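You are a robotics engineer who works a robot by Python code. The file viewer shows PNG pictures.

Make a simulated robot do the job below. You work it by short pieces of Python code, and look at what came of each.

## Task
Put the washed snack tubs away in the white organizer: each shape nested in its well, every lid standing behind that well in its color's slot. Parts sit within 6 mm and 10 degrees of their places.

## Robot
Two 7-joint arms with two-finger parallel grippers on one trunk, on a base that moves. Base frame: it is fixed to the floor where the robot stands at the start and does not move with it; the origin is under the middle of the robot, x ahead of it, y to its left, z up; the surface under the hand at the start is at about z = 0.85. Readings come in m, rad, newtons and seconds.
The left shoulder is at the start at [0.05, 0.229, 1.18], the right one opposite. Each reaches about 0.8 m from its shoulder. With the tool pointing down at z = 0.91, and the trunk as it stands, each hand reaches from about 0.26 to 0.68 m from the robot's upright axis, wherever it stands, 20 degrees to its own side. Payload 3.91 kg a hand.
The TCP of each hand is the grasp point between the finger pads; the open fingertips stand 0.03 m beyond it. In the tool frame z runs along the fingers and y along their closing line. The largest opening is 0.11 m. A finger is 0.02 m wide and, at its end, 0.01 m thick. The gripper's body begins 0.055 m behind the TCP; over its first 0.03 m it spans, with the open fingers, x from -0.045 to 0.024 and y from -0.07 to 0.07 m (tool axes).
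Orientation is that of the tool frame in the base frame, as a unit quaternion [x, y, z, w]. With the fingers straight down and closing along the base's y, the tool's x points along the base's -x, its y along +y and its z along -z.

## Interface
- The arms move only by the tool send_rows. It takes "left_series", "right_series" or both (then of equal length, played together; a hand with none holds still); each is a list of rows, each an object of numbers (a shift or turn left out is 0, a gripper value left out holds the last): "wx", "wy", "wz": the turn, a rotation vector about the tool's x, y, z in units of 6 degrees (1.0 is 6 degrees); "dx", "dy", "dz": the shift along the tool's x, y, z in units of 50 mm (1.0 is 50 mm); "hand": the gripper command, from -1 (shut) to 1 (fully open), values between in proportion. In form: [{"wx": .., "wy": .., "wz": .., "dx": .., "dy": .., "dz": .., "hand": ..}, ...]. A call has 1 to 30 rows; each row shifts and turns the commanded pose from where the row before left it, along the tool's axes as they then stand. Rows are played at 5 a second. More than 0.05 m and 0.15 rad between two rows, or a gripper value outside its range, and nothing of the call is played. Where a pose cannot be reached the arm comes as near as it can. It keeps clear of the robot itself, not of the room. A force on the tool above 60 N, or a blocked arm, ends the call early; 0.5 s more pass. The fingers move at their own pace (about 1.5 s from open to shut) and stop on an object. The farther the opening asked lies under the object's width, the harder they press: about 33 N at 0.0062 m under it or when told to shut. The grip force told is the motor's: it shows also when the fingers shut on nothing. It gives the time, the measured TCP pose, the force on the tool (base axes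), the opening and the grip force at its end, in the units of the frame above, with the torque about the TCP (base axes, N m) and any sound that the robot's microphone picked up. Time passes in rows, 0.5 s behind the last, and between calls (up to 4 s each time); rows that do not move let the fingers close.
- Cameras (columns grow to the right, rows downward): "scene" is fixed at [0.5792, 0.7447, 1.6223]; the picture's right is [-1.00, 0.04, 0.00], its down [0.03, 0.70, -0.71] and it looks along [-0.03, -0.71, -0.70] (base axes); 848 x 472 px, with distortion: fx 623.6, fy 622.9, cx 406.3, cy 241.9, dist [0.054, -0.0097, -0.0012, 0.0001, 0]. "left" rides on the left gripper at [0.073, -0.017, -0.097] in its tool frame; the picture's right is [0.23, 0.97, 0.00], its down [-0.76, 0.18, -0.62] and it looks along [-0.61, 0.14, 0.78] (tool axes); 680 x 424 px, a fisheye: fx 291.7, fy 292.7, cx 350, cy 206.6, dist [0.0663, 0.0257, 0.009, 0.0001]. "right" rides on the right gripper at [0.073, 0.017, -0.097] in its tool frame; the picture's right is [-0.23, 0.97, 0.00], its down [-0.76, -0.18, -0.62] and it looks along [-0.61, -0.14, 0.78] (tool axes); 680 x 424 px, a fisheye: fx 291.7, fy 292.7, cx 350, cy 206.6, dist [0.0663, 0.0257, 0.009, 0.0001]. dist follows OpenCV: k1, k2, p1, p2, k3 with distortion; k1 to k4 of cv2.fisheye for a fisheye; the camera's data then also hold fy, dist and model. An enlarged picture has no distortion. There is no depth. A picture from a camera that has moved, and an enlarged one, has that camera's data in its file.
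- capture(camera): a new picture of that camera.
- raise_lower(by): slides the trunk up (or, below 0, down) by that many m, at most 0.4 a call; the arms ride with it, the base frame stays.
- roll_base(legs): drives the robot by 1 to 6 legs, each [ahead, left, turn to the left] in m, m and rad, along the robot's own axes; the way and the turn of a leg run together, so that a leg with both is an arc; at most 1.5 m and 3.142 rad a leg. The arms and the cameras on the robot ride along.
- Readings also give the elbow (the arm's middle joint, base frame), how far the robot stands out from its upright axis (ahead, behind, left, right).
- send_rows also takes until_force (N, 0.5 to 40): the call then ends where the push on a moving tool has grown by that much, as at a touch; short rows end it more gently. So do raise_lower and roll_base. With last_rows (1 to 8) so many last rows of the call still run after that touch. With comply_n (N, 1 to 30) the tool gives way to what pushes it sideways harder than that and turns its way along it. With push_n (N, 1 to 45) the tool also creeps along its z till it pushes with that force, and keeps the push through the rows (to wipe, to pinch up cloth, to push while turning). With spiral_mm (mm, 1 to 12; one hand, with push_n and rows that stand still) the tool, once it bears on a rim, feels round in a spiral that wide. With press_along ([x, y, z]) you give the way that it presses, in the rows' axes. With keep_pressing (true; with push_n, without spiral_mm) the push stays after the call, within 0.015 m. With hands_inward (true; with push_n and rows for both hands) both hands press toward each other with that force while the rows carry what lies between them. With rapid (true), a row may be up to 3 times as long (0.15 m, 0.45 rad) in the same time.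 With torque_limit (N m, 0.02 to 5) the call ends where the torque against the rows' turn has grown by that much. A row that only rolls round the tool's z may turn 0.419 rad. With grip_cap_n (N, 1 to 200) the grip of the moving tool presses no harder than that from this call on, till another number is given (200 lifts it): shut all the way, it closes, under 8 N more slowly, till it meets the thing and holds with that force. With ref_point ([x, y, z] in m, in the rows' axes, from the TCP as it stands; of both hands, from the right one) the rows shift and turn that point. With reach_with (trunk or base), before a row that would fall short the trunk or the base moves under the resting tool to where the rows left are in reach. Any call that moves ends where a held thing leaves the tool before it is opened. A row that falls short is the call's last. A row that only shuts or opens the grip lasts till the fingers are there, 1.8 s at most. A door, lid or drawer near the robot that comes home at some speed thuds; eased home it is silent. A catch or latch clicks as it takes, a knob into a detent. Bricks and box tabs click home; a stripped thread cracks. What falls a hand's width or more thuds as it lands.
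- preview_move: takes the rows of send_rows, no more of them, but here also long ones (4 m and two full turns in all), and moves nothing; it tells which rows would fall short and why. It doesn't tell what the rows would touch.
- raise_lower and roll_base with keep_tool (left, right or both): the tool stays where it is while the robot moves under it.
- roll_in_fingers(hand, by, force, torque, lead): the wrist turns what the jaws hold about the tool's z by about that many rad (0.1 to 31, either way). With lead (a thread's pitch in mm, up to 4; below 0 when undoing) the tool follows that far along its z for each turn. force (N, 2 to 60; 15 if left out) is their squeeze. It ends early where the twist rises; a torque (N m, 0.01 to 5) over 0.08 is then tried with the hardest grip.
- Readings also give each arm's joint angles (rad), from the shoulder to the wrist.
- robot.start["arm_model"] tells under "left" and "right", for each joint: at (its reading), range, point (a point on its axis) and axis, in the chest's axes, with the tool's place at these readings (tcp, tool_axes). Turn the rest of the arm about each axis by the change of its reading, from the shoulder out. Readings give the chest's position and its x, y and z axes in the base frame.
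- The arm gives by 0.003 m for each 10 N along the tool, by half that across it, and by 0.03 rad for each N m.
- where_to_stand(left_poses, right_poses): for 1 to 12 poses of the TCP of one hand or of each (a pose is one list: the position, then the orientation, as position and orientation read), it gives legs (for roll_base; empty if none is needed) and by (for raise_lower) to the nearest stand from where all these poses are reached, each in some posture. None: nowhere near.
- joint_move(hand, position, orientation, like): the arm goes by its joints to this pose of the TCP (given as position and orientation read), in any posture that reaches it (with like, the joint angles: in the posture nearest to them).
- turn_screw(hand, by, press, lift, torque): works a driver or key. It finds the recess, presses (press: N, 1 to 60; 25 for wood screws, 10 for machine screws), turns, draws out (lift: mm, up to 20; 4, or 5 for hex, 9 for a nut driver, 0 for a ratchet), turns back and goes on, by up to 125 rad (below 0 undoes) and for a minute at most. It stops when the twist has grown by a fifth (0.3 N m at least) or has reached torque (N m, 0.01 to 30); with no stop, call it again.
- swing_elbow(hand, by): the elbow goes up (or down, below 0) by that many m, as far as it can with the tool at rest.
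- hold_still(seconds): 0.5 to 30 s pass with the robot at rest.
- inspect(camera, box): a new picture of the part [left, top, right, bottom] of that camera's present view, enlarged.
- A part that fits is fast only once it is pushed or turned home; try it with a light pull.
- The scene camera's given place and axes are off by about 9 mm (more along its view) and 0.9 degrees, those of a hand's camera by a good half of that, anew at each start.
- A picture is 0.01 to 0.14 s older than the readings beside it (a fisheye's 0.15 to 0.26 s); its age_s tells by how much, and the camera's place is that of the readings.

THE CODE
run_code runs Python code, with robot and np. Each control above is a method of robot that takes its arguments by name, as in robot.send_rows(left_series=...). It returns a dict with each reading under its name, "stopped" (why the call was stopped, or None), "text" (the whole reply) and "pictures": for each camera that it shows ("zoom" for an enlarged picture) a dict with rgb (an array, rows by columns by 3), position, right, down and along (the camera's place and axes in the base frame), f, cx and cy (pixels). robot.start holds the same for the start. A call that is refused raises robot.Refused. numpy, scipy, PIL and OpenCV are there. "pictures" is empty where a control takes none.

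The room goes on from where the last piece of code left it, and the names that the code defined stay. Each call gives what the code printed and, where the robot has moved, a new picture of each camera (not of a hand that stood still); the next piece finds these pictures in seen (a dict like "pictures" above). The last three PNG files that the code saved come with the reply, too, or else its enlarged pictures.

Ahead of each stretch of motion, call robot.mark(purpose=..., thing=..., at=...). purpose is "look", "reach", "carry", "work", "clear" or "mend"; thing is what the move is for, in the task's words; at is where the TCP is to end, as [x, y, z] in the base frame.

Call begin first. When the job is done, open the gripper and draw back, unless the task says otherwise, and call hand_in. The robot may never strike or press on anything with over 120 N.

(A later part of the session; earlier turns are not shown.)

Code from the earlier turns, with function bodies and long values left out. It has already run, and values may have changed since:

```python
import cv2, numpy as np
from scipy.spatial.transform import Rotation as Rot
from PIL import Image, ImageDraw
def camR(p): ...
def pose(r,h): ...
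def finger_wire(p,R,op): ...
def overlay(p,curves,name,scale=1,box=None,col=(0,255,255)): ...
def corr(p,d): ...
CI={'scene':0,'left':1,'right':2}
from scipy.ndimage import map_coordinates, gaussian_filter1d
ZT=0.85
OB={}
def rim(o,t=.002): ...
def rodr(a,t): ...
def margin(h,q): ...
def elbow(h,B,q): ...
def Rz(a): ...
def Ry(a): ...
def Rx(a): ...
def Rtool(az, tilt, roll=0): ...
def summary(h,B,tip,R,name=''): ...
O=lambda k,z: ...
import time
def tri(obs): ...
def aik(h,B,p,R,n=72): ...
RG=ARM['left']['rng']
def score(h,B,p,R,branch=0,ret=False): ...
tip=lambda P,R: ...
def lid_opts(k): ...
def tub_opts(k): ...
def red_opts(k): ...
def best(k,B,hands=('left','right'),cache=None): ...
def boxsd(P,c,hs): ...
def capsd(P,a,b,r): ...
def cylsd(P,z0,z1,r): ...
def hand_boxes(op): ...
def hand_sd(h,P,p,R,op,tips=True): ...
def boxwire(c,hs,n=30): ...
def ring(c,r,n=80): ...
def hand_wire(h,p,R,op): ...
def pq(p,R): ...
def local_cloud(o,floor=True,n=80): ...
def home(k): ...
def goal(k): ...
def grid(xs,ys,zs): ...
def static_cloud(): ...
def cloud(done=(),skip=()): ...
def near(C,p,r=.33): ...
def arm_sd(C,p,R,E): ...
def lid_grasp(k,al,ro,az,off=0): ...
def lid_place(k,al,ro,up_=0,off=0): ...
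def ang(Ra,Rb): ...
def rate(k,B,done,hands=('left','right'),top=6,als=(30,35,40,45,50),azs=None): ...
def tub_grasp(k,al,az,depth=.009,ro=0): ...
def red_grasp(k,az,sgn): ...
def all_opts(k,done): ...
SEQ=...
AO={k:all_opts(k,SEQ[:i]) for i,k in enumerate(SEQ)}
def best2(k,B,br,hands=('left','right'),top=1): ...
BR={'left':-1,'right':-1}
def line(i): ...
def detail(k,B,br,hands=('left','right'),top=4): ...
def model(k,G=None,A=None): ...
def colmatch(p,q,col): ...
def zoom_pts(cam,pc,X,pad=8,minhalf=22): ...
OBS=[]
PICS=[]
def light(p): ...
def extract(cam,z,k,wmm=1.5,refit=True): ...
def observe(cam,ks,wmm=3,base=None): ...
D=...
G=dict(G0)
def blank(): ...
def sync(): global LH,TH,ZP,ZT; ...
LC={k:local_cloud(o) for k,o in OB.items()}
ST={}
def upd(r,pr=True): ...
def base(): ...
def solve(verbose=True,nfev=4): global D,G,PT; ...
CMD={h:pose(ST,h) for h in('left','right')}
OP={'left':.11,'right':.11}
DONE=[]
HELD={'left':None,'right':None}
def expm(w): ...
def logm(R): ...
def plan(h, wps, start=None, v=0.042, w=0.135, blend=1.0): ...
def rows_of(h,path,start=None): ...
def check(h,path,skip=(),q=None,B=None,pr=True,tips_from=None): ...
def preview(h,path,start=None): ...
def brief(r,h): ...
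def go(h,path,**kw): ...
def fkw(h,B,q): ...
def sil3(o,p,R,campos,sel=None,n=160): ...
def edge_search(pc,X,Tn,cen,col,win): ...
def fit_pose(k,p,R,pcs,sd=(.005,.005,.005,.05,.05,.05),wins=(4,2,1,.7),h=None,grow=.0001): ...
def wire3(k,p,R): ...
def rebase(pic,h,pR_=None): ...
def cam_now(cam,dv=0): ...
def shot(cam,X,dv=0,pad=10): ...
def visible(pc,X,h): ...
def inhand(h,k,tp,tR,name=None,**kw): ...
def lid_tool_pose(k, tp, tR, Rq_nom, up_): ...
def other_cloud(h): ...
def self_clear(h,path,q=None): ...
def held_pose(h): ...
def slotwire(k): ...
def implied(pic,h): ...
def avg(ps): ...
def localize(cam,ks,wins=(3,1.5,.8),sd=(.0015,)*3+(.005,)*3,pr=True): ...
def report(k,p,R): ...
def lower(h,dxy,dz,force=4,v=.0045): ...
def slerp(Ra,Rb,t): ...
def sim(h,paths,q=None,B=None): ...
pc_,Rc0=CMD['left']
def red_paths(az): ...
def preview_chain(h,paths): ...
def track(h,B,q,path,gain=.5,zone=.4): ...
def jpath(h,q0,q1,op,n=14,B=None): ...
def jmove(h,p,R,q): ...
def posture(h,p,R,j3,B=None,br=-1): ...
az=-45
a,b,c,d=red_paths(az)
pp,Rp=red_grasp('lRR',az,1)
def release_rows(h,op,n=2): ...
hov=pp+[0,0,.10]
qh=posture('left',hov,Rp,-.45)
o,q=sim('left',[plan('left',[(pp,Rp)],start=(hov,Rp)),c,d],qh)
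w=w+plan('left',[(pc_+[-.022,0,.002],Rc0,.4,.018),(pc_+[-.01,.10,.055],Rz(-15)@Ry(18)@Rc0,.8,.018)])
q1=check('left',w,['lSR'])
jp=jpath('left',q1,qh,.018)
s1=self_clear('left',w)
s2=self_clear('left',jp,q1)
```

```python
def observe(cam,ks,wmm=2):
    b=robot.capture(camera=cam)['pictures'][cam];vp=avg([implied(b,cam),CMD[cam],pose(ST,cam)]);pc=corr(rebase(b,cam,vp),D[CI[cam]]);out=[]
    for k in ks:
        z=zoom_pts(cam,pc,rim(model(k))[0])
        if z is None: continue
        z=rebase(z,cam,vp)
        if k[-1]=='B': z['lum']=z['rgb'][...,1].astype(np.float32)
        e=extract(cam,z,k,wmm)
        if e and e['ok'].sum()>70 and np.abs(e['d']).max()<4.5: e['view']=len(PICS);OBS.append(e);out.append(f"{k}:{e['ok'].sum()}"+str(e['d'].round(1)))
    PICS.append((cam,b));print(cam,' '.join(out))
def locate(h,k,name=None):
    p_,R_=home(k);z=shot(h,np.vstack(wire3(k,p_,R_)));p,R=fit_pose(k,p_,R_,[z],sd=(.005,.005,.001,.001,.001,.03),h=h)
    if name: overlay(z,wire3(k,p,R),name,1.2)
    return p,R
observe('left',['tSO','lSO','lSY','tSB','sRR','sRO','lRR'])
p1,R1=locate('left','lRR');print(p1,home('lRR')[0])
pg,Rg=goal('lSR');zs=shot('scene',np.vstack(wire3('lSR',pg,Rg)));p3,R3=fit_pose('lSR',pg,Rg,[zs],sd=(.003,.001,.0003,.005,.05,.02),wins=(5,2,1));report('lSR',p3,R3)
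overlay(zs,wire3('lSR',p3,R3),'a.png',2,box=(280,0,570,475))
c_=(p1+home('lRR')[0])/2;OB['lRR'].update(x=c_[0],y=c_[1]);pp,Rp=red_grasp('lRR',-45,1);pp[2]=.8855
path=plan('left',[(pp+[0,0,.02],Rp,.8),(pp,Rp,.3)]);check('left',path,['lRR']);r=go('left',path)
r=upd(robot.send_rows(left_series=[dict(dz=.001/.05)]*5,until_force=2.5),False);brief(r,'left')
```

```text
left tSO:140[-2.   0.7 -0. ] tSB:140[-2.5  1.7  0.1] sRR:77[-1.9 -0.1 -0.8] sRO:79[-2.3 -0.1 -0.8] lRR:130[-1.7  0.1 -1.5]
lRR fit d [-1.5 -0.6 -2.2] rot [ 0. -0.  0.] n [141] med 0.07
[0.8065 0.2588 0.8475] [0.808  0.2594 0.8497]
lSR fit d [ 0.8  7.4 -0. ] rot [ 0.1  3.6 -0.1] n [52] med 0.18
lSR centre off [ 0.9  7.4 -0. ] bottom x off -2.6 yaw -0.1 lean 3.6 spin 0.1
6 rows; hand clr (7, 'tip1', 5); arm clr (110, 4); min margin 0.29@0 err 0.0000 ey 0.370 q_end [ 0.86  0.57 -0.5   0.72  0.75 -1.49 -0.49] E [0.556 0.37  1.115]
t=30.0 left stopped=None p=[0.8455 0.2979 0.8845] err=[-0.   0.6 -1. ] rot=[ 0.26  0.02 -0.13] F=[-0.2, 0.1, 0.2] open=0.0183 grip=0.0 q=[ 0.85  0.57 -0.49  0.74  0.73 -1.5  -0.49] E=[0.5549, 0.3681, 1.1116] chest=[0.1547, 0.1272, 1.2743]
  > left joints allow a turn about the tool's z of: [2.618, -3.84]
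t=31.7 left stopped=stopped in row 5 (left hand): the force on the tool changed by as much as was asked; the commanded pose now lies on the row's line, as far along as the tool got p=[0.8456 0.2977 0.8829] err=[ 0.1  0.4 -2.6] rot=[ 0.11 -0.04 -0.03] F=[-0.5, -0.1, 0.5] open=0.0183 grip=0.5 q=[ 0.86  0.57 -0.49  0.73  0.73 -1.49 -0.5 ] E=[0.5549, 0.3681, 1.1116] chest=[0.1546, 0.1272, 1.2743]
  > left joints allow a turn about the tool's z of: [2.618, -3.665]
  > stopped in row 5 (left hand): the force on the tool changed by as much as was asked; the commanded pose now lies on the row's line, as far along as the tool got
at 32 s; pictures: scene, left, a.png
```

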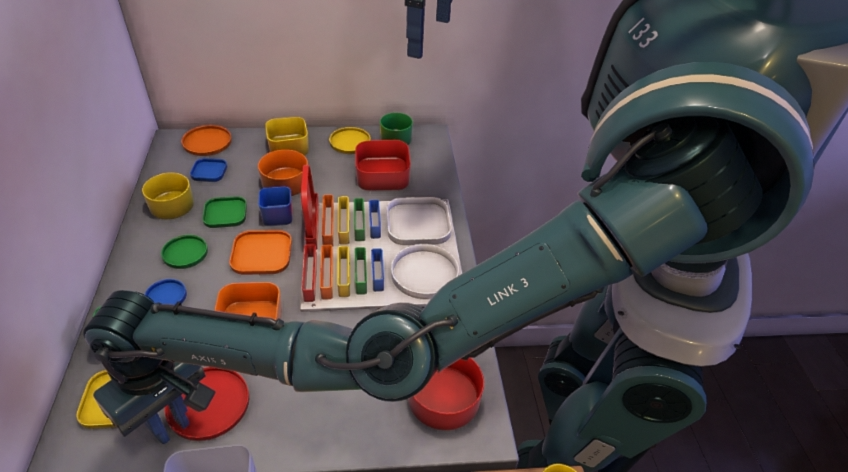

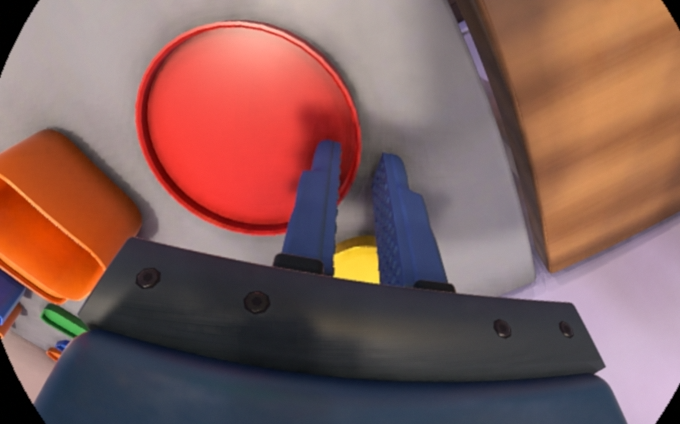

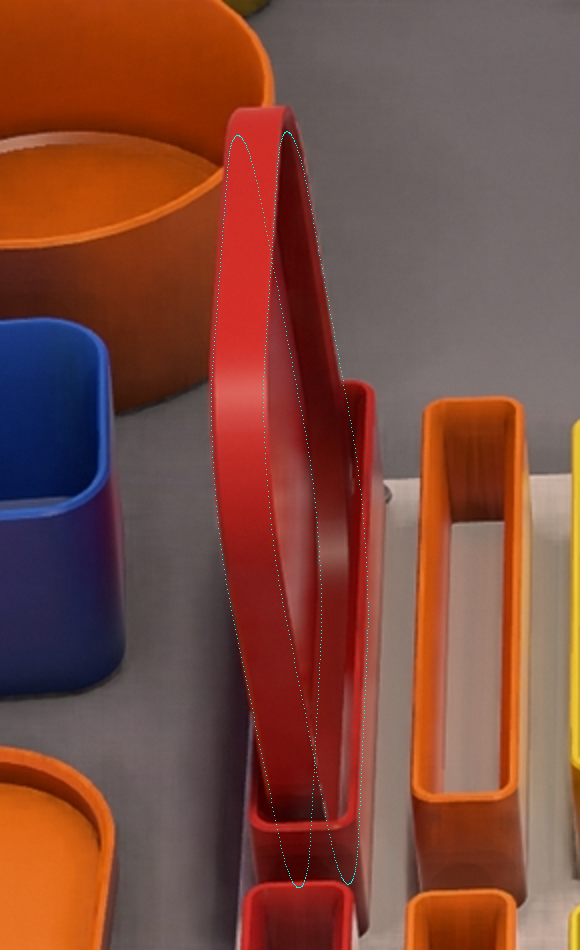

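```python
CMD['left']=(np.array([pp[0],pp[1],.8831]),Rp)
r=upd(robot.send_rows(left_series=[dict(dz=-.0003/.05,hand=-1),dict(hand=-1)]),False);OP['left']=0;brief(r,'left')
k='lRR';tp0=np.array([0,-.0538,.0335]);tR0=Rp.T@np.eye(3)
tp,tR=inhand('left',k,tp0,tR0,wins=(3,2,1,.7),sd=(.003,.003,.002,.01,.01,.01))
tp0[0]=tp[0]*.7;HELD['left']=(k,tp0,tR0,.002);pq_,Rq=lid_tool_pose(k,tp0,tR0,Rtool(.6,90,90),.036);p0=CMD['left'][0]
path=plan('left',[(p0+[0,0,.07],Rp,.7),(np.array([.73,.17,1.03]),slerp(Rp,Rq,.55)),(pq_+[0,0.01,.02],Rq),(pq_,Rq,.5)]);q=check('left',path)
p2=plan('left',[(pq_-[0,0,.036],Rq,.3)],start=(pq_,Rq));check('left',p2,q=q)
if preview_chain('left',[path,p2]) and self_clear('left',path)>.035 and r['left_opening']>.0004:
    robot.mark(purpose='carry',thing='red round lid',at=[float(a) for a in pq_-[0,0,.036]]);r=go('left',path)
```

```text
t=32.5 left stopped=None p=[0.8456 0.2979 0.883 ] err=[ 0.1  0.6 -0.1] rot=[ 0.11 -0.04 -0.03] F=[-0.4, 0.8, 0.3] open=0.0027 grip=33.0 q=[ 0.85  0.57 -0.49  0.73  0.73 -1.49 -0.49] E=[0.5549, 0.3681, 1.1116] chest=[0.1546, 0.1272, 1.2743]
  > left joints allow a turn about the tool's z of: [2.618, -3.665]
lRR fit d [ 1.   0.1 -0.8] rot [-0.2 -0.  -0. ] n [128] med 0.06
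in tool frame [ -0.6 -53.1  34.3] axis [ 0.003  0.003 -1.   ] xaxis [-0.707  0.707 -0.   ]
19 rows; hand clr (11, 'tip1', 0); arm clr (44, 18); min margin 0.23@13 err 0.0000 ey 0.332 q_end [ 0.6   0.38 -1.36  1.74 -0.9  -1.72  0.06] E [0.49  0.332 1.033] held [25, 31, 35, 36, 31, 26, 25, 25, 29, 35, 38, 37, 35, 28, 26, 26, 22, 13, 9]
5 rows; hand clr (26, 'rail', 4); arm clr (34, 4); min margin 0.29@0 err 0.0000 ey 0.330 q_end [ 0.53  0.35 -1.34  1.62 -0.96 -1.66  0.13] E [0.473 0.33  1.02 ] held [7, 5, 4, 3, 2]
preview: every row is in reach 
other arm clearance 0.129 13
t=36.8 left stopped=None p=[0.6526 0.0374 1.0006] err=[2.2 0.4 0.3] rot=[-0.11 -0.   -0.13] F=[0.5, -1.1, -0.2] open=0.0027 grip=32.9 q=[ 0.64  0.39 -1.41  1.74 -0.86 -1.75  0.08] E=[0.4971, 0.3297, 1.0385] chest=[0.1558, 0.1281, 1.2755]
  > left joints allow a turn about the tool's z of: [3.316, -3.142]
at 37 s; pictures: scene, left, 247_zoom.png
```

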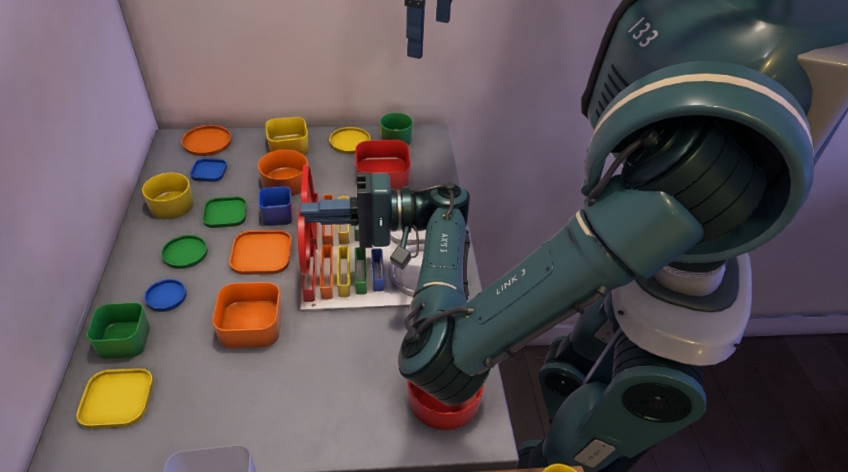

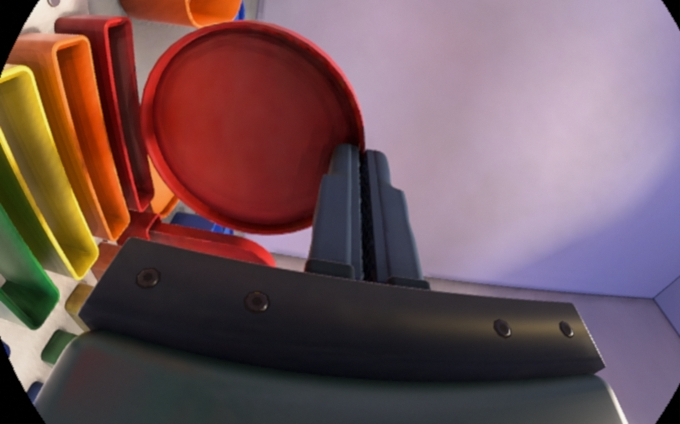

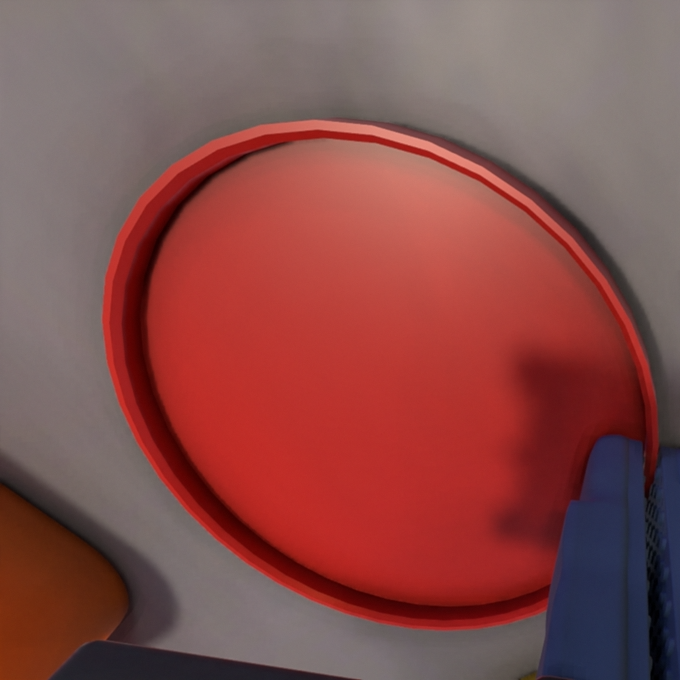

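```python
def measure_lid(h,ks,scene=True,sd=(.003,.002,.002,.015,.015,.015)):
    k=HELD[h][0];dv=localize(h,ks);pl,Rl=held_pose(h);X=np.vstack(wire3(k,pl,Rl)+slotwire(k));zl=shot(h,X,dv);zs=shot('scene',X)
    # where the hand's own correction puts the lid, by the grasp alone
    c0=cam_now(h);c1=corr(rebase(c0,h),D[CI[h]]+dv);M=camR(c1).T@camR(c0);pk=c1['position']+M@(pl-c0['position']);print('by grasp: ',end='');report(k,pk,M@Rl)
    p3,R3=fit_pose(k,pk,M@Rl,[zl]+([zs] if scene else []),sd=sd,wins=(3,1.5,.8),h=None);c,n=report(k,p3,R3)
    im=Image.new('RGB',(1180,760));im.paste(overlay(zs,wire3(k,p3,R3)+slotwire(k),None,1.6,box=(290,0,560,475)),(0,0));im.paste(overlay(zl,wire3(k,p3,R3)+slotwire(k),None,1.1),(432,0));im.save('a.png')
    return c,n
c,n=measure_lid('left',['sRR','sRO','sRY','sRG'])
```

```text
localize left [-1.4  0.1  0.5] [ 0.08  0.05 -0.17] [101, 139, 137, 6] med 0.1
by grasp: lRR centre off [ 0.3 -0.7 34.7] bottom x off 0.3 yaw -0.1 lean -0.1 
lRR fit d [1.6 0.2 0.7] rot [ 5.  -0.  -0.5] n [92, 94] med 0.08
lRR centre off [ 1.8 -0.5 35.4] bottom x off 2.0 yaw -0.5 lean -0.1
at 37 s; pictures: a.png
```

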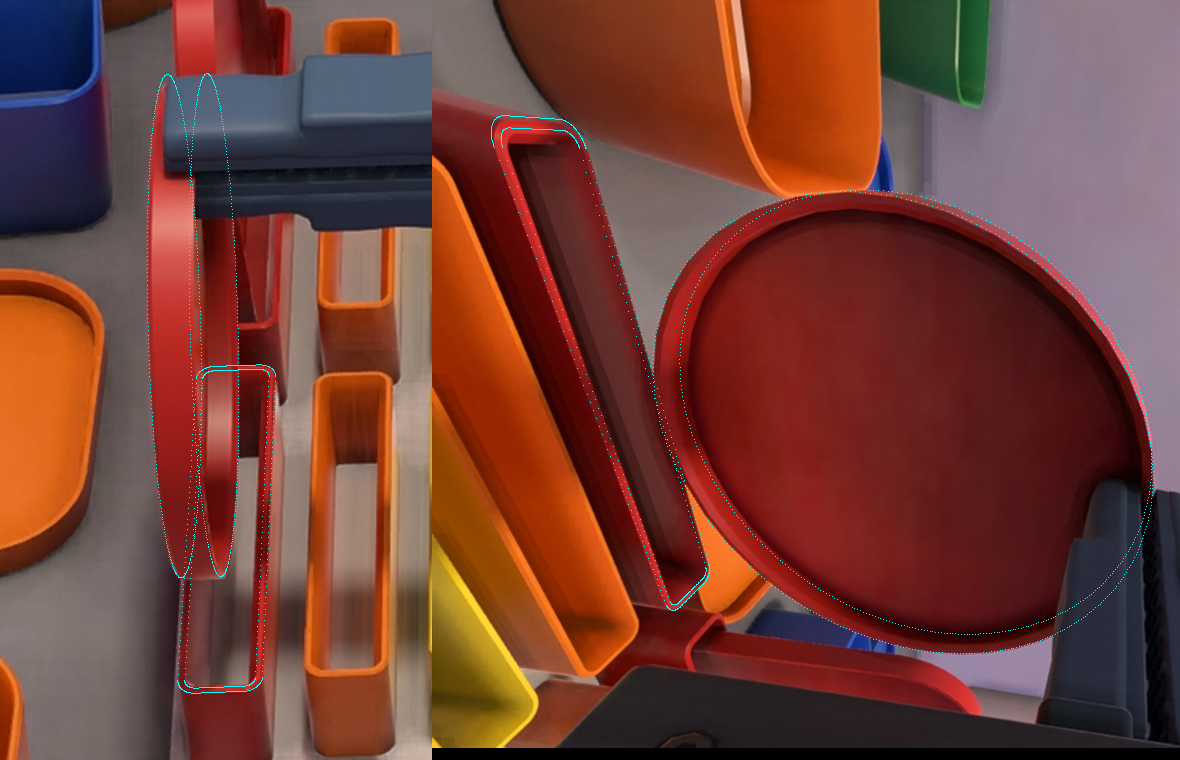

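```python
r=lower('left',[-.0018,.0005],.034)
pt,Rt=CMD['left'];zf=robot.inspect(camera='scene',box=[270,195,410,273])['pictures']['zoom']
overlay(corr(zf,D[0]),[finger_wire(pt,Rt,.0027)],'a.png',1.6)
```

```text
t=38.8 left stopped=None p=[0.6485 0.0374 0.9673] err=[-0.1 -0.1  1. ] rot=[ 0.   -0.11 -0.13] F=[-0.2, -0.5, 0.4] open=0.0027 grip=33.2 q=[ 0.61  0.37 -1.45  1.64 -0.88 -1.74  0.17] E=[0.4895, 0.3252, 1.0342] chest=[0.1531, 0.1271, 1.2735]
  > left joints allow a turn about the tool's z of: [3.491, -2.967]
at 39 s; pictures: scene, left, a.png
```

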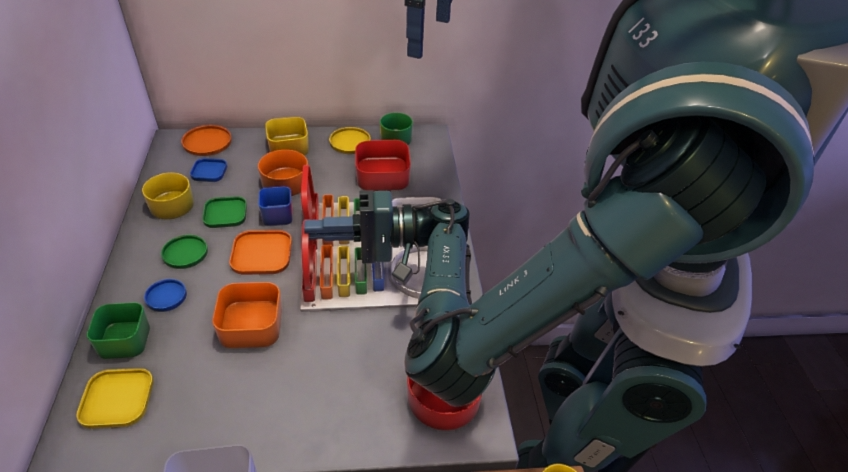

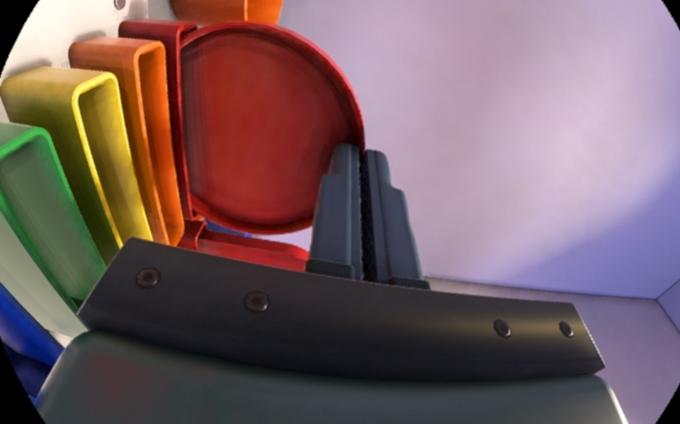

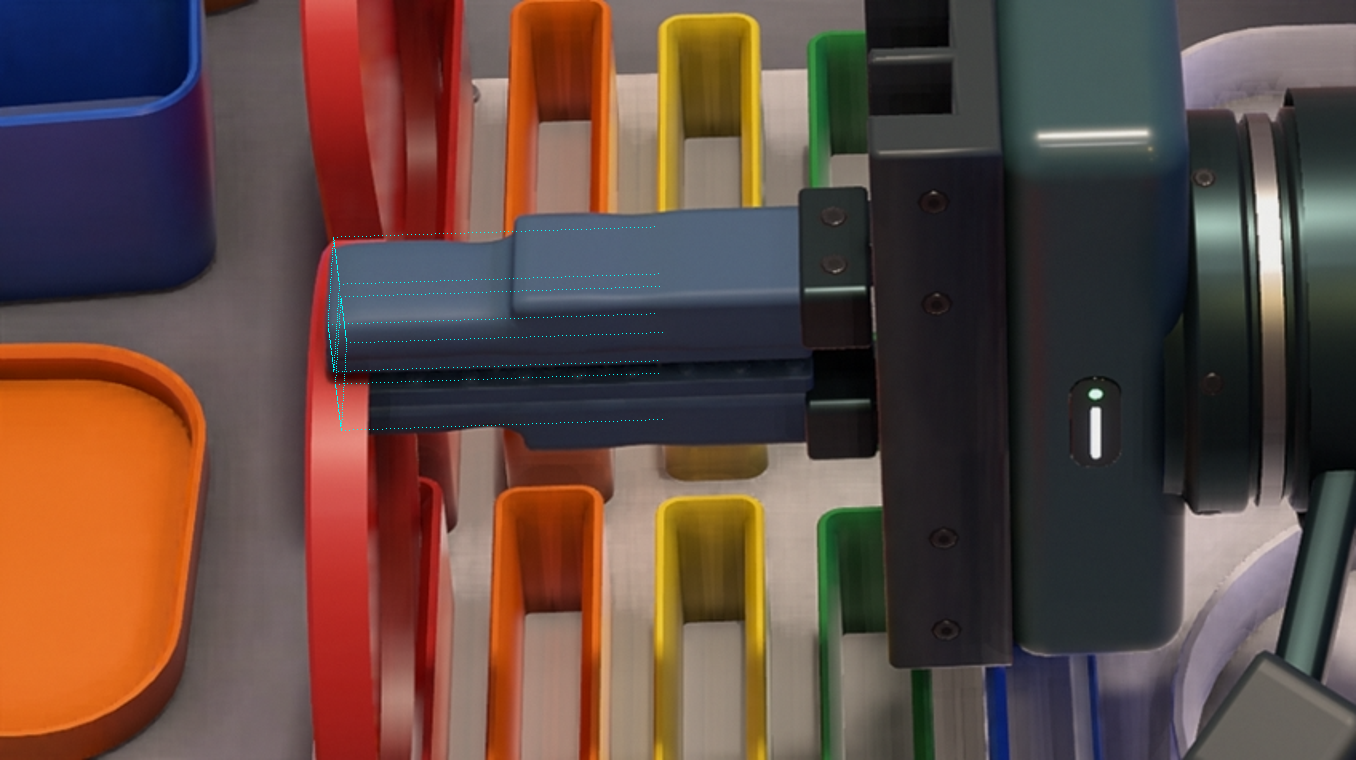

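```python
from scipy.spatial import cKDTree
def box_pts(c,hs,st=.007):
    ax=[np.linspace(-a,a,max(2,int(np.ceil(2*a/st))+1)) for a in hs];P_=grid(*ax);return P_[(np.abs(np.abs(P_)-hs)<1e-9).any(1)]+c
_HP={}
def hand_pts(h,op):
    key=(h,round(op,3))
    if key not in _HP:
        b=hand_boxes(op);b['rail']=([0,0,-.066],[.024,max(.05,op/2+.005),.011])
        tips=np.vstack([box_pts(*v,.005) for k,v in b.items() if k[:3]=='tip']);rest=np.vstack([box_pts(*v,.009) for k,v in b.items() if k[:3]!='tip'])
        cy=-.019 if h=='left' else .019
        S=np.array([[.081,cy,-.107,.022],[.055,cy/2,-.118,.009],[0,0,-.13,.042],[0,0,-.16,.042],[0,0,-.19,.052]])
        _HP[key]=(tips,rest,S)
    return _HP[key]
class World:
    def __init__(s,h,skip=(),done=None):
        C=cloud(DONE if done is None else done,list(skip));s.C=C[np.abs(C[:,2]-ZT)>1e-4];s.t=cKDTree(s.C);s.h=h;s.o=cKDTree(other_cloud(h))
    def clr(s,p,R,op,E=None,held=None):
        tips,rest,S=hand_pts(s.h,op);a=tips@R.T+p;b=rest@R.T+p;c=S[:,:3]@R.T+p;rad=S[:,3]
        if E is not None:
            W=p-.19*R[:,2];c=np.r_[c,[W+(E-W)*t for t in(.17,.33,.5,.67,.83,1)]];rad=np.r_[rad,[.05]*5,.066]
        d=min(s.t.query(np.r_[a,b],distance_upper_bound=.04)[0].min(),b[:,2].min()-ZT,(s.t.query(c)[0]-rad).min(),(c[:,2]-rad).min()-ZT,.04)
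        so=min((s.o.query(c)[0]-rad).min(),s.o.query(b[::4])[0].min())
        dh=.04
        if held is not None:
            x=held@R.T+p;dh=min(s.t.query(x,distance_upper_bound=.04)[0].min(),x[:,2].min()-ZT,.04);so=min(so,s.o.query(x[::4])[0].min())
        return d,dh,so
def euler_of(R):
    z=R[:,2];tilt=np.degrees(np.arccos(np.clip(-z[2],-1,1)));az=np.degrees(np.arctan2(z[1],z[0])) if tilt>1 else 0.
    M=Rtool(az,tilt).T@R;return np.array([az,tilt,np.degrees(np.arctan2(M[1,0],M[0,0]))])
def swing_twist(Ra,Rb,wrap=0):
    za,zb=Ra[:,2],Rb[:,2];ax=np.cross(za,zb);n=np.linalg.norm(ax);sw=ax/n*np.arctan2(n,za@zb) if n>1e-9 else np.zeros(3)
    M=(expm(sw)@Ra).T@Rb;tw=np.arctan2(M[1,0],M[0,0])
    if wrap: tw-=2*np.pi*np.sign(tw)
    return lambda s:expm(sw*s)@Ra@rodr([0,0,1],tw*s)
def curve(a,b,u0,u1,prm,op0,op1,wrap=0,v=.044,w=.14,opw=(.25,.8)):
    h0,h1,t0,t1,ox,oy,oz=prm;t=np.linspace(0,1,201)[:,None];P0,P3=a[0],b[0]
    C=[P0,P0+h0*u0*.5,P0+h0*u0,(P0+h0*u0+P3+h1*u1)/2+[ox,oy,oz],P3+h1*u1,P3+h1*u1*.5,P3]
    from math import comb
    Pp=sum(comb(6,i)*t**i*(1-t)**(6-i)*c for i,c in enumerate(C));t=t[:,0]
    def ss(t0,t1):
        x=gaussian_filter1d(np.clip((t-t0)/(t1-t0),0,1),5,mode='nearest');return (x-x[0])/(x[-1]-x[0])
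    s=ss(t0,t1);so=ss(*opw);f=swing_twist(a[1],b[1],wrap);tot=max(np.linalg.norm(logm(f(x).T@f(x+.01))) for x in(0,.5,.99))*100
    dt=np.maximum(np.linalg.norm(np.diff(Pp,axis=0),axis=1)/v,np.diff(s)*tot/w);Tt=np.r_[0,np.cumsum(dt)];L=Tt[-1]
    ra=min(1.5,L/2);n=int(np.ceil(L+ra));x=np.arange(1,n+1)*(L+ra)/n
    y=np.where(x<ra,x*x/(2*ra),np.where(x>L,L-(L+ra-x)**2/(2*ra),x-ra/2));tt=np.interp(y,Tt,t)
    return [(np.array([np.interp(u,t,Pp[:,j]) for j in range(3)]),f(np.interp(u,t,s)),op0+(op1-op0)*np.interp(u,t,so)) for u in tt]
UP=np.array([0,0,1.])
def evalpath(W,h,B,q,path,a,held=None,hw=0):
    tr=track(h,B,q,path);c0=W.clr(a[0],a[1],max(path[0][2],hw),None,held);c1=W.clr(path[-1][0],path[-1][1],max(path[-1][2],hw),None,held);pen=0;mins=[9,9,9];prev=a+(path[0][2],);qp=q;ey=9
    for (p,R,op),(qq,e) in zip(path,tr):
        E=elbow(h,B,qq);ey=min(ey,E[1])
        for pm,Rm,Em in((p,R,E),((p+prev[0])/2,slerp(prev[1],R,.5),None)):
            c=W.clr(pm,Rm,max(op,hw),Em,held);d0=np.linalg.norm(pm-a[0]);d1=np.linalg.norm(pm-path[-1][0])
            for j in(0,1):
                need=min(.02,.85*c0[j]+.12*d0,.85*c1[j]+.12*d1);pen+=max(0,need-c[j])*3000
            pen+=max(0,.04-c[2])*2000;mins=np.minimum(mins,c)
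        pen+=e*3000+max(0,.15-margin(h,qq))*15+max(0,.35-qq[3])*30+max(0,np.abs(qq-qp).max()-.3)*20+max(0,-.355-E[1])*500;prev=(p,R);qp=qq
    return pen,dict(n=len(path),pen=round(pen,1),clr=(np.array(mins)*1000).round().tolist(),mg=round(min(margin(h,t[0]) for t in tr),2),q4=round(min(t[0][3] for t in tr),2),ey=round(ey,3),q=tr[-1][0])
def route(h,b,op1,u0=UP,u1=UP,skip=(),a=None,q=None,op0=None,held='now',done=None,iters=40,B=None,wraps=(0,1),opw=(.25,.8),seed=0):
    a=a or CMD[h];B=B or base();q=np.array(ST[h+'_joint angles']) if q is None else q;op0=OP[h] if op0 is None else op0
    hd=HELD[h] if held=='now' else held;W=World(h,list(skip)+([hd[0]] if hd else [])+[x[0] for x in HELD.values() if x and held=='now'],done)
    hp=(LC[hd[0]]@hd[2].T+hd[1]) if hd else None;hw=hd[3] if hd else 0;rs=np.random.RandomState(seed)
    def ev(prm,wr):
        path=curve(a,b,u0,u1,prm,op0,op1,wr,opw=opw);pen,info=evalpath(W,h,B,q,path,a,hp,hw);ln=sum(np.linalg.norm(x[0]-y[0]) for x,y in zip(path,path[1:]))
        return pen+len(path)*.4+ln*10,prm,wr,path,info
    c=[ev(np.array([h0,h1,.12,.85,0,0,0]),wr) for wr in wraps for h0,h1 in((.08,.06),(.17,.12)) if wr==0 or ang(a[1],b[1])>100];bs=min(c,key=lambda x:x[0])
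    lo=np.array([.03,.02,.03,.5,-.3,-.3,-.15]);hi=np.array([.35,.3,.5,.97,.3,.3,.3]);sg=np.array([.04,.03,.07,.07,.06,.06,.05])
    for i in range(iters):
        prm=np.clip(bs[1]+sg*rs.randn(7)*(rs.rand(7)<.5)*(1.3 if i%3==0 else .6),lo,hi)
        if prm[3]-prm[2]<.25: continue
        x=ev(prm,bs[2])
        if x[0]<bs[0]: bs=x
    return bs[3],bs[4]
def inf(i): return ' '.join(f"{k}={np.round(v,2).tolist() if k=='q' else v}" for k,v in i.items())
ZT=G['ZT']
def lid_plan(k,al,ro,az,off=0):
    pp,Rp=lid_grasp(k,al,ro,az,off);p0,R0_=home(k);tp,tR=Rp.T@(p0-pp),Rp.T@R0_
    pq_,Rq=lid_tool_pose(k,tp,tR,Rtool(.7,90-al,ro+180),.036);return pp,Rp,tp,tR,pq_,Rq
def try_lid(h,k,al,ro,az,a,q,op0,u0,done,off=0,iters=12,B=None):
    B=B or base();pp,Rp,tp,tR,pq_,Rq=lid_plan(k,al,ro,az,off);op=min(.11,OB[k]['w']+.009);hov=pp+[0,0,.025]
    p1_,i1=route(h,(hov,Rp),op,u0=u0,a=a,q=q,op0=op0,held=None,done=done,iters=iters,B=B);q2=track(h,B,i1['q'],[(pp,Rp,0)])[-1][0]
    p2_,i2=route(h,(pq_,Rq),0,a=(pp,Rp),q=q2,op0=0,held=(k,tp,tR,OB[k]['w']),done=done,iters=iters,B=B)
    W=World(h,[k],done);print((al,ro,round(az)),'pick clr',round(W.clr(pp,Rp,op,elbow(h,B,q2))[0]*1000),'\n  ',inf(i1),'\n  ',inf(i2))
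pc_,Rc0=CMD['left'];a=(pc_+[-.018,0,.001],Rc0);q=np.array(ST['left_joint angles']);az=np.degrees(OB['lSO']['yaw'])-90
t0=time.time()
for al,ro in((30,0),(35,0),(40,180)): try_lid('left','lSO',al,ro,az,a,q,.016,np.array([-.3,0,.95]),['lSR','lRR'])
print(time.time()-t0)
```

```text
(30, 0, -91) pick clr 4 
   n=17 pen=40.4 clr=[6.0, 40.0, 102.0] mg=0.22 q4=0.87 ey=0.263 q=[0.86, 0.21, -0.61, 0.87, 0.99, -1.24, -0.93] 
   n=18 pen=893.4 clr=[0.0, 1.0, 38.0] mg=0.24 q4=0.86 ey=0.198 q=[0.98, 0.03, -1.62, 1.39, -0.0, -1.73, -1.29]
(35, 0, -91) pick clr 5 
   n=17 pen=39.8 clr=[6.0, 40.0, 105.0] mg=0.22 q4=0.9 ey=0.28 q=[0.84, 0.27, -0.66, 0.9, 1.13, -1.17, -0.97] 
   n=18 pen=968.4 clr=[1.0, 1.0, 31.0] mg=0.26 q4=0.88 ey=0.199 q=[1.04, 0.05, -1.63, 1.41, 0.14, -1.71, -1.28]
(40, 180, -91) pick clr 5 
   n=34 pen=43.5 clr=[6.0, 40.0, 85.0] mg=0.2 q4=0.91 ey=0.193 q=[0.72, -0.08, 0.19, 0.91, 0.49, -1.41, 1.84] 
   n=18 pen=1109.5 clr=[0.0, 1.0, 21.0] mg=0.3 q4=0.89 ey=0.205 q=[0.61, -0.06, -1.02, 1.42, -0.38, -1.66, 1.36]
27.772918224334717
at 39 s; pictures: none, as the robot has not moved
```

```python
def route(h,b,op1,u0=UP,u1=UP,skip=(),a=None,q=None,op0=None,held='now',done=None,iters=40,B=None,wraps=(0,1),opw=(.25,.8),seed=0):
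    a=a or CMD[h];B=B or base();q=np.array(ST[h+'_joint angles']) if q is None else q;op0=OP[h] if op0 is None else op0
    hd=HELD[h] if held=='now' else held;W=World(h,list(skip)+([hd[0]] if hd else [])+[x[0] for x in HELD.values() if x and held=='now'],done)
    hp=(LC[hd[0]]@hd[2].T+hd[1]) if hd else None;hw=hd[3] if hd else 0;rs=np.random.RandomState(seed)
    def ev(prm,wr):
        path=curve(a,b,u0,u1,prm,op0,op1,wr,opw=opw);pen,info=evalpath(W,h,B,q,path,a,hp,hw);ln=sum(np.linalg.norm(x[0]-y[0]) for x,y in zip(path,path[1:]));info['prm']=prm.round(2).tolist();info['wrap']=wr
        return pen+len(path)*.4+ln*10,prm,wr,path,info
    c=[ev(np.array([h0,h1,t0,t1,0,0,oz]),wr) for wr in wraps for h0,h1,t0,t1,oz in((.08,.06,.12,.85,0),(.17,.12,.15,.8,0),(.26,.17,.2,.75,0),(.2,.14,.25,.7,.1)) if wr==0 or ang(a[1],b[1])>130];bs=min(c,key=lambda x:x[0])
    lo=np.array([.03,.02,.03,.5,-.3,-.4,-.15]);hi=np.array([.4,.35,.5,.97,.3,.4,.4]);sg=np.array([.04,.03,.07,.07,.07,.07,.06])
    for i in range(iters):
        prm=np.clip(bs[1]+sg*rs.randn(7)*(rs.rand(7)<.5)*(1.5 if i%3==0 else .6),lo,hi)
        if prm[3]-prm[2]<.25: continue
        x=ev(prm,bs[2])
        if x[0]<bs[0]: bs=x
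    return bs[3],bs[4]
a=(pc_+[-.022,0,.001],Rc0);t0=time.time()
for al,ro in((30,0),(35,0)): try_lid('left','lSO',al,ro,az,a,q,.016,np.array([-.3,0,.95]),['lSR','lRR'],iters=50)
print(time.time()-t0)
```

```text
(30, 0, -91) pick clr 4 
   n=16 pen=11.7 clr=[6.0, 40.0, 132.0] mg=0.2 q4=0.87 ey=0.278 q=[0.93, 0.29, -0.86, 0.87, 1.2, -1.15, -0.88] prm=[0.14, 0.23, 0.14, 0.89, 0.22, 0.21, -0.14] wrap=0 
   n=20 pen=24.7 clr=[10.0, 7.0, 67.0] mg=0.1 q4=0.84 ey=0.182 q=[1.15, 0.01, -1.83, 1.39, 0.23, -1.71, -1.11] prm=[0.35, 0.04, 0.04, 0.67, -0.23, 0.28, -0.15] wrap=0
(35, 0, -91) pick clr 5 
   n=17 pen=10.2 clr=[6.0, 40.0, 94.0] mg=0.21 q4=0.9 ey=0.282 q=[0.85, 0.28, -0.69, 0.9, 1.16, -1.15, -0.96] prm=[0.11, 0.27, 0.22, 0.92, 0.28, 0.09, 0.15] wrap=0 
   n=23 pen=364.1 clr=[9.0, 1.0, 23.0] mg=0.21 q4=0.87 ey=0.204 q=[0.96, 0.05, -1.53, 1.41, 0.03, -1.72, -1.36] prm=[0.13, 0.1, 0.29, 0.65, 0.2, 0.39, 0.02] wrap=0
47.93083643913269
at 39 s; pictures: none, as the robot has not moved
```

```python
Bc=base();qr=np.array(ST['right_joint angles'])
for P_,e in(([.53,-.27,1.15],(0,0,0)),([.55,-.26,1.10],(-25,0,0)),([.55,-.27,1.12],(0,20,0)),([.58,-.28,1.12],(0,30,0)),([.60,-.28,1.15],(-20,30,0)),([.62,-.28,1.2],(-25,0,0)),([.56,-.30,1.15],(-60,25,0)),([.56,-.30,1.2],(-45,45,0)),([.60,-.30,1.22],(-30,50,0))):
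    path=plan('right',[(np.array(P_),Rtool(*e))]);tr=track('right',Bc,qr,path);E=np.array([elbow('right',Bc,t[0]) for t in tr])
    print(P_,e,len(path),'ey',E[:,1].min().round(3),'E',E[-1].round(2),'q',tr[-1][0].round(2),'err',round(max(t[1] for t in tr),4))
AO={k:all_opts(k,SEQ[:i]) if k in('tRR','tSR','tSO','tRO','tSY','tSG','tSB') else AO[k] for i,k in enumerate(SEQ)}
for k in['tSR','tRO','tSY']: detail(k,Bc,{'left':-1,'right':1},('right',),3)
for k in['tRR','tSR','tSO','tSG','tSB']: detail(k,Bc,BR,('left',),2)
```

```text
[0.53, -0.27, 1.15] (0, 0, 0) 6 ey -0.374 E [ 0.25 -0.37  1.3 ] q [ 1.66  0.7  -1.5   1.55 -1.5   1.71 -2.72] err 0.0
[0.55, -0.26, 1.1] (-25, 0, 0) 7 ey -0.365 E [ 0.27 -0.36  1.28] q [ 1.58  0.64 -1.53  1.5  -1.57  1.61 -2.28] err 0.0
[0.55, -0.27, 1.12] (0, 20, 0) 7 ey -0.392 E [ 0.21 -0.39  1.26] q [ 1.52  0.84 -1.42  1.77 -1.75  1.38 -2.65] err 0.0
[0.58, -0.28, 1.12] (0, 30, 0) 8 ey -0.394 E [ 0.21 -0.39  1.26] q [ 1.48  0.86 -1.42  1.75 -1.85  1.2  -2.65] err 0.0
[0.6, -0.28, 1.15] (-20, 30, 0) 7 ey -0.379 E [ 0.24 -0.38  1.28] q [ 1.59  0.74 -1.48  1.69 -1.94  1.34 -2.24] err 0.0
[0.62, -0.28, 1.2] (-25, 0, 0) 7 ey -0.344 E [ 0.33 -0.31  1.33] q [ 1.78  0.38 -1.56  0.96 -1.46  1.75 -2.54] err 0.0
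[0.56, -0.3, 1.15] (-60, 25, 0) 8 ey -0.37 E [ 0.25 -0.37  1.31] q [ 1.73  0.69 -1.63  1.67 -1.88  1.61 -1.56] err 0.0
[0.56, -0.3, 1.2] (-45, 45, 0) 9 ey -0.384 E [ 0.22 -0.38  1.32] q [ 1.78  0.79 -1.63  1.93 -2.18  1.54 -1.65] err 0.0
[0.6, -0.3, 1.22] (-30, 50, 0) 9 ey -0.387 E [ 0.22 -0.39  1.31] q [ 1.71  0.8  -1.53  1.86 -2.24  1.33 -1.93] err 0.0
tSR right (0, 0, 90, 90) m 0.42/0.48 clr tip1 36/fin-1 41 turn 0 [ 1.   0.5 -1.1  1.4 -2.1  1.6  1.9] [ 1.1  0.4 -1.5  1.8 -2.   1.5  2.5] [ 0.26 -0.32  1.12] [ 0.29 -0.31  1.14]
tSR right (0, 0, -90, -90) m 0.42/0.51 clr tip1 36/fin1 41 turn 0 [ 1.   0.5 -1.1  1.4 -2.1  1.6 -1.3] [ 1.5  0.4 -2.   1.8 -1.7  1.1 -0.6] [ 0.26 -0.32  1.12] [ 0.33 -0.31  1.25]
tSR right (20, 0, -90, -90) m 0.47/0.55 clr tip1 36/fin1 39 turn 0 [ 1.5  0.4 -2.1  1.4 -1.9  1.3 -0.8] [ 1.5  0.2 -2.   1.7 -1.9  1.4 -0.4] [ 0.33 -0.31  1.24] [ 0.37 -0.26  1.24]
tRO right (30, 0, 0, 0) m 0.13/0.35 clr tip1 6/fin-1 23 turn 1 [ 1.3  0.1 -1.9  0.7 -1.6  0.6 -2.9] [ 1.6  0.  -2.2  2.  -2.4  1.1 -1.2] [ 0.36 -0.25  1.2 ] [ 0.39 -0.22  1.26]
tRO right (30, 0, 0, -45) m 0.13/0.30 clr tip1 6/fin-1 23 turn 44 [ 1.3  0.1 -1.9  0.7 -1.6  0.6 -2.9] [ 1.2 -0.1 -1.9  1.8 -2.3  1.7 -0.8] [ 0.36 -0.25  1.2 ] [ 0.38 -0.18  1.17]
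tRO right (30, 0, 0, 45) m 0.13/0.54 clr tip1 6/fin-1 23 turn 46 [ 1.3  0.1 -1.9  0.7 -1.6  0.6 -2.9] [ 1.4  0.4 -2.   2.  -2.3  0.8 -2.5] [ 0.36 -0.25  1.2 ] [ 0.33 -0.3   1.2 ]
tRR left (30, 0, 135, 135) m 0.44/0.54 clr fin1 20/fin-1 24 turn 1 [ 1.2  1.  -1.9  2.1  1.5 -1.5 -2.4] [ 1.4  0.2 -2.   1.5  1.9 -1.5 -2.3] [0.56 0.47 1.21] [0.59 0.23 1.22]
tRR left (30, 0, 135, -180) m 0.44/0.76 clr fin1 20/cam 29 turn 46 [ 1.2  1.  -1.9  2.1  1.5 -1.5 -2.4] [ 1.3  0.5 -1.8  1.6  1.9 -1.2 -1.7] [0.56 0.47 1.21] [0.6  0.32 1.2 ]
tSR left (30, 0, -90, -90) m 0.30/0.68 clr tip1 36/fin1 37 turn 0 [ 1.1 -0.1 -1.5  1.   1.2 -0.9 -0. ] [ 0.8  0.4 -1.3  1.8  0.8 -1.2  0.2] [0.52 0.15 1.14] [0.53 0.31 1.07]
tSR left (30, 0, -90, 180) m 0.30/0.50 clr tip1 36/cam 13 turn 90 [ 1.1 -0.1 -1.5  1.   1.2 -0.9 -0. ] [ 1.2  0.1 -1.6  1.2  1.8 -1.4 -1.7] [0.52 0.15 1.14] [0.56 0.2  1.16]
tSO left (0, 0, 0, 0) m 0.77/0.49 clr tip1 36/fin1 26 turn 1 [ 1.3  0.6 -1.7  1.1  1.5 -1.2  1. ] [ 1.2  0.1 -1.6  1.5  1.2 -1.5  1.9] [0.59 0.35 1.2 ] [0.56 0.2  1.15]
tSO left (0, 0, -90, -90) m 0.77/0.49 clr fin-1 24/fin1 26 turn 1 [ 1.3  0.6 -1.7  1.1  1.5 -1.2 -0.6] [ 1.2  0.1 -1.6  1.5  1.2 -1.5  0.3] [0.59 0.35 1.2 ] [0.56 0.2  1.15]
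at 39 s; pictures: none, as the robot has not moved
```

```python
def go2(pl,pr,**kw):
    n=max(len(pl),len(pr));pl=pl+[pl[-1]]*(n-len(pl));pr=pr+[pr[-1]]*(n-len(pr));assert n<=30
    r=upd(robot.send_rows(left_series=rows_of('left',pl),right_series=rows_of('right',pr),**kw),False)
    for h,p in(('left',pl),('right',pr)):
        OP[h]=p[-1][2];CMD[h]=p[-1][:2];brief(r,h)
        if r['stopped']: CMD[h]=pose(r,h)
    return r
def evalw(h,path,skip=(),a=None,q=None,held='now',done=None):
    hd=HELD[h] if held=='now' else held;W=World(h,list(skip)+([hd[0]] if hd else [])+[x[0] for x in HELD.values() if x],done);q=np.array(ST[h+'_joint angles']) if q is None else q
    hp=(LC[hd[0]]@hd[2].T+hd[1]) if hd else None;pen,i=evalpath(W,h,base(),q,path,a or CMD[h],hp,hd[3] if hd else 0)
    cl=np.array([W.clr(p,R,max(op,hd[3] if hd else 0),None,hp) for p,R,op in path])*1000
    print(inf(i));print('   hand',cl[:,0].astype(int).tolist());
    if hd: print('   held',cl[:,1].astype(int).tolist())
    return i
HELD['left']=None;DONE.append('lRR');k='lSO'
pp,Rp,tp,tR,pq_,Rq=lid_plan(k,32,0,az);pp=pp+[.001,0,0];hov=pp+[0,0,.025];opk=.1055
w=release_rows('left',.016);OP['left']=.016;f=swing_twist(Rc0,Rp)
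w+=plan('left',[(pc_+[-.022,0,.002],Rc0,.4,.018),(pc_+[-.005,.015,.065],f(.2),.9,.03),(np.array([.72,.0,1.06]),f(.7),1,.07),(hov+[.003,0,.10],Rp,1,opk),(hov,Rp,.7,opk)]);OP['left']=0
i=evalw('left',w,[])
wr_=plan('right',[(np.array([.61,-.28,1.2]),CMD['right'][1],.6)]);print(len(wr_),min(elbow('right',base(),t[0])[1] for t in track('right',base(),qr,wr_)))
preview_chain('left',[w])
```

```text
n=22 pen=28.8 clr=[1.0, 40.0, 106.0] mg=0.28 q4=0.88 ey=0.276 q=[0.88, 0.27, -0.73, 0.88, 1.13, -1.17, -0.93]
   hand [2, 2, 1, 5, 7, 12, 26, 32, 31, 32, 36, 40, 40, 40, 40, 34, 26, 15, 13, 8, 7, 7]
10 -0.345322923798558
preview: every row is in reach
at 39 s; pictures: scene
```

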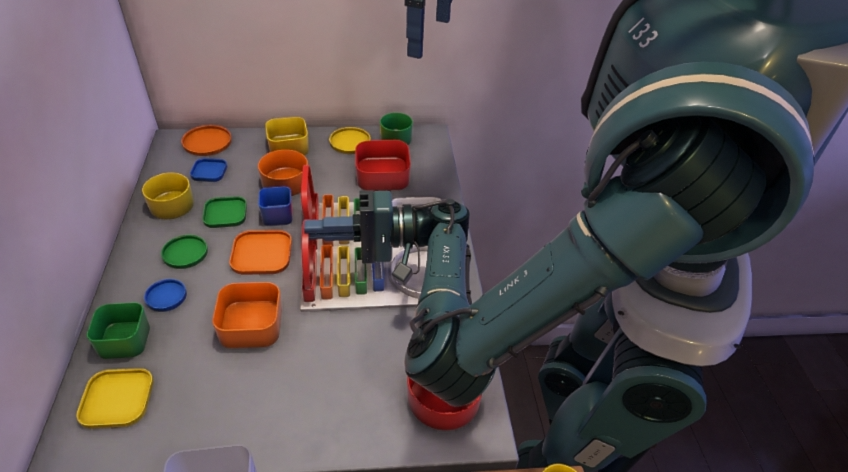

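```python
robot.mark(purpose='clear',thing='red round lid',at=[float(x) for x in w[5][0]])
robot.mark(purpose='reach',thing='orange square lid',at=[float(x) for x in pp])
r=go2(w,wr_)
if not r['stopped']:
    p1,R1=locate('left','lSO','a.png');print(p1,home('lSO')[0])
    zs=shot('scene',np.vstack(wire3('lSO',*home('lSO'))+wire3('lSR',*goal('lSR'))+wire3('lRR',*goal('lRR'))));overlay(zs,[finger_wire(*CMD['left'],opk)],'b.png',1.6)
```

```text
t=43.5 left stopped=None p=[ 0.7678 -0.0215  0.9062] err=[ 0.5  1.  -0.2] rot=[-0.18 -0.33  0.01] F=[0.1, 0.7, -0.6] open=0.1052 grip=0.1 q=[ 0.88  0.29 -0.77  0.9   1.16 -1.15 -0.91] E=[0.5479, 0.2831, 1.0934] chest=[0.153, 0.1271, 1.2736]
  > left joints allow a turn about the tool's z of: [2.094, -4.363]
  > right joints allow a turn about the tool's z of: [5.411, -0.349]
t=43.5 right stopped=None p=[ 0.6098 -0.2773  1.1992] err=[-0.2  2.7 -0.8] rot=[0.09 0.08 0.07] F=[0.1, -0.5, 0.2] open=0.11 grip=0.0 q=[ 1.74  0.43 -1.48  1.06 -1.51  1.79 -2.5 ] E=[0.317, -0.3221, 1.3236] chest=[0.153, 0.1271, 1.2736]
  > left joints allow a turn about the tool's z of: [2.094, -4.363]
  > right joints allow a turn about the tool's z of: [5.411, -0.349]
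lSO fit d [-2.  -1.3 -2.9] rot [-0.   0.   0.1] n [104] med 0.01
[ 0.7641 -0.0312  0.8468] [ 0.7662 -0.0299  0.8497]
at 44 s; pictures: scene, right, left, a.png, b.png
```

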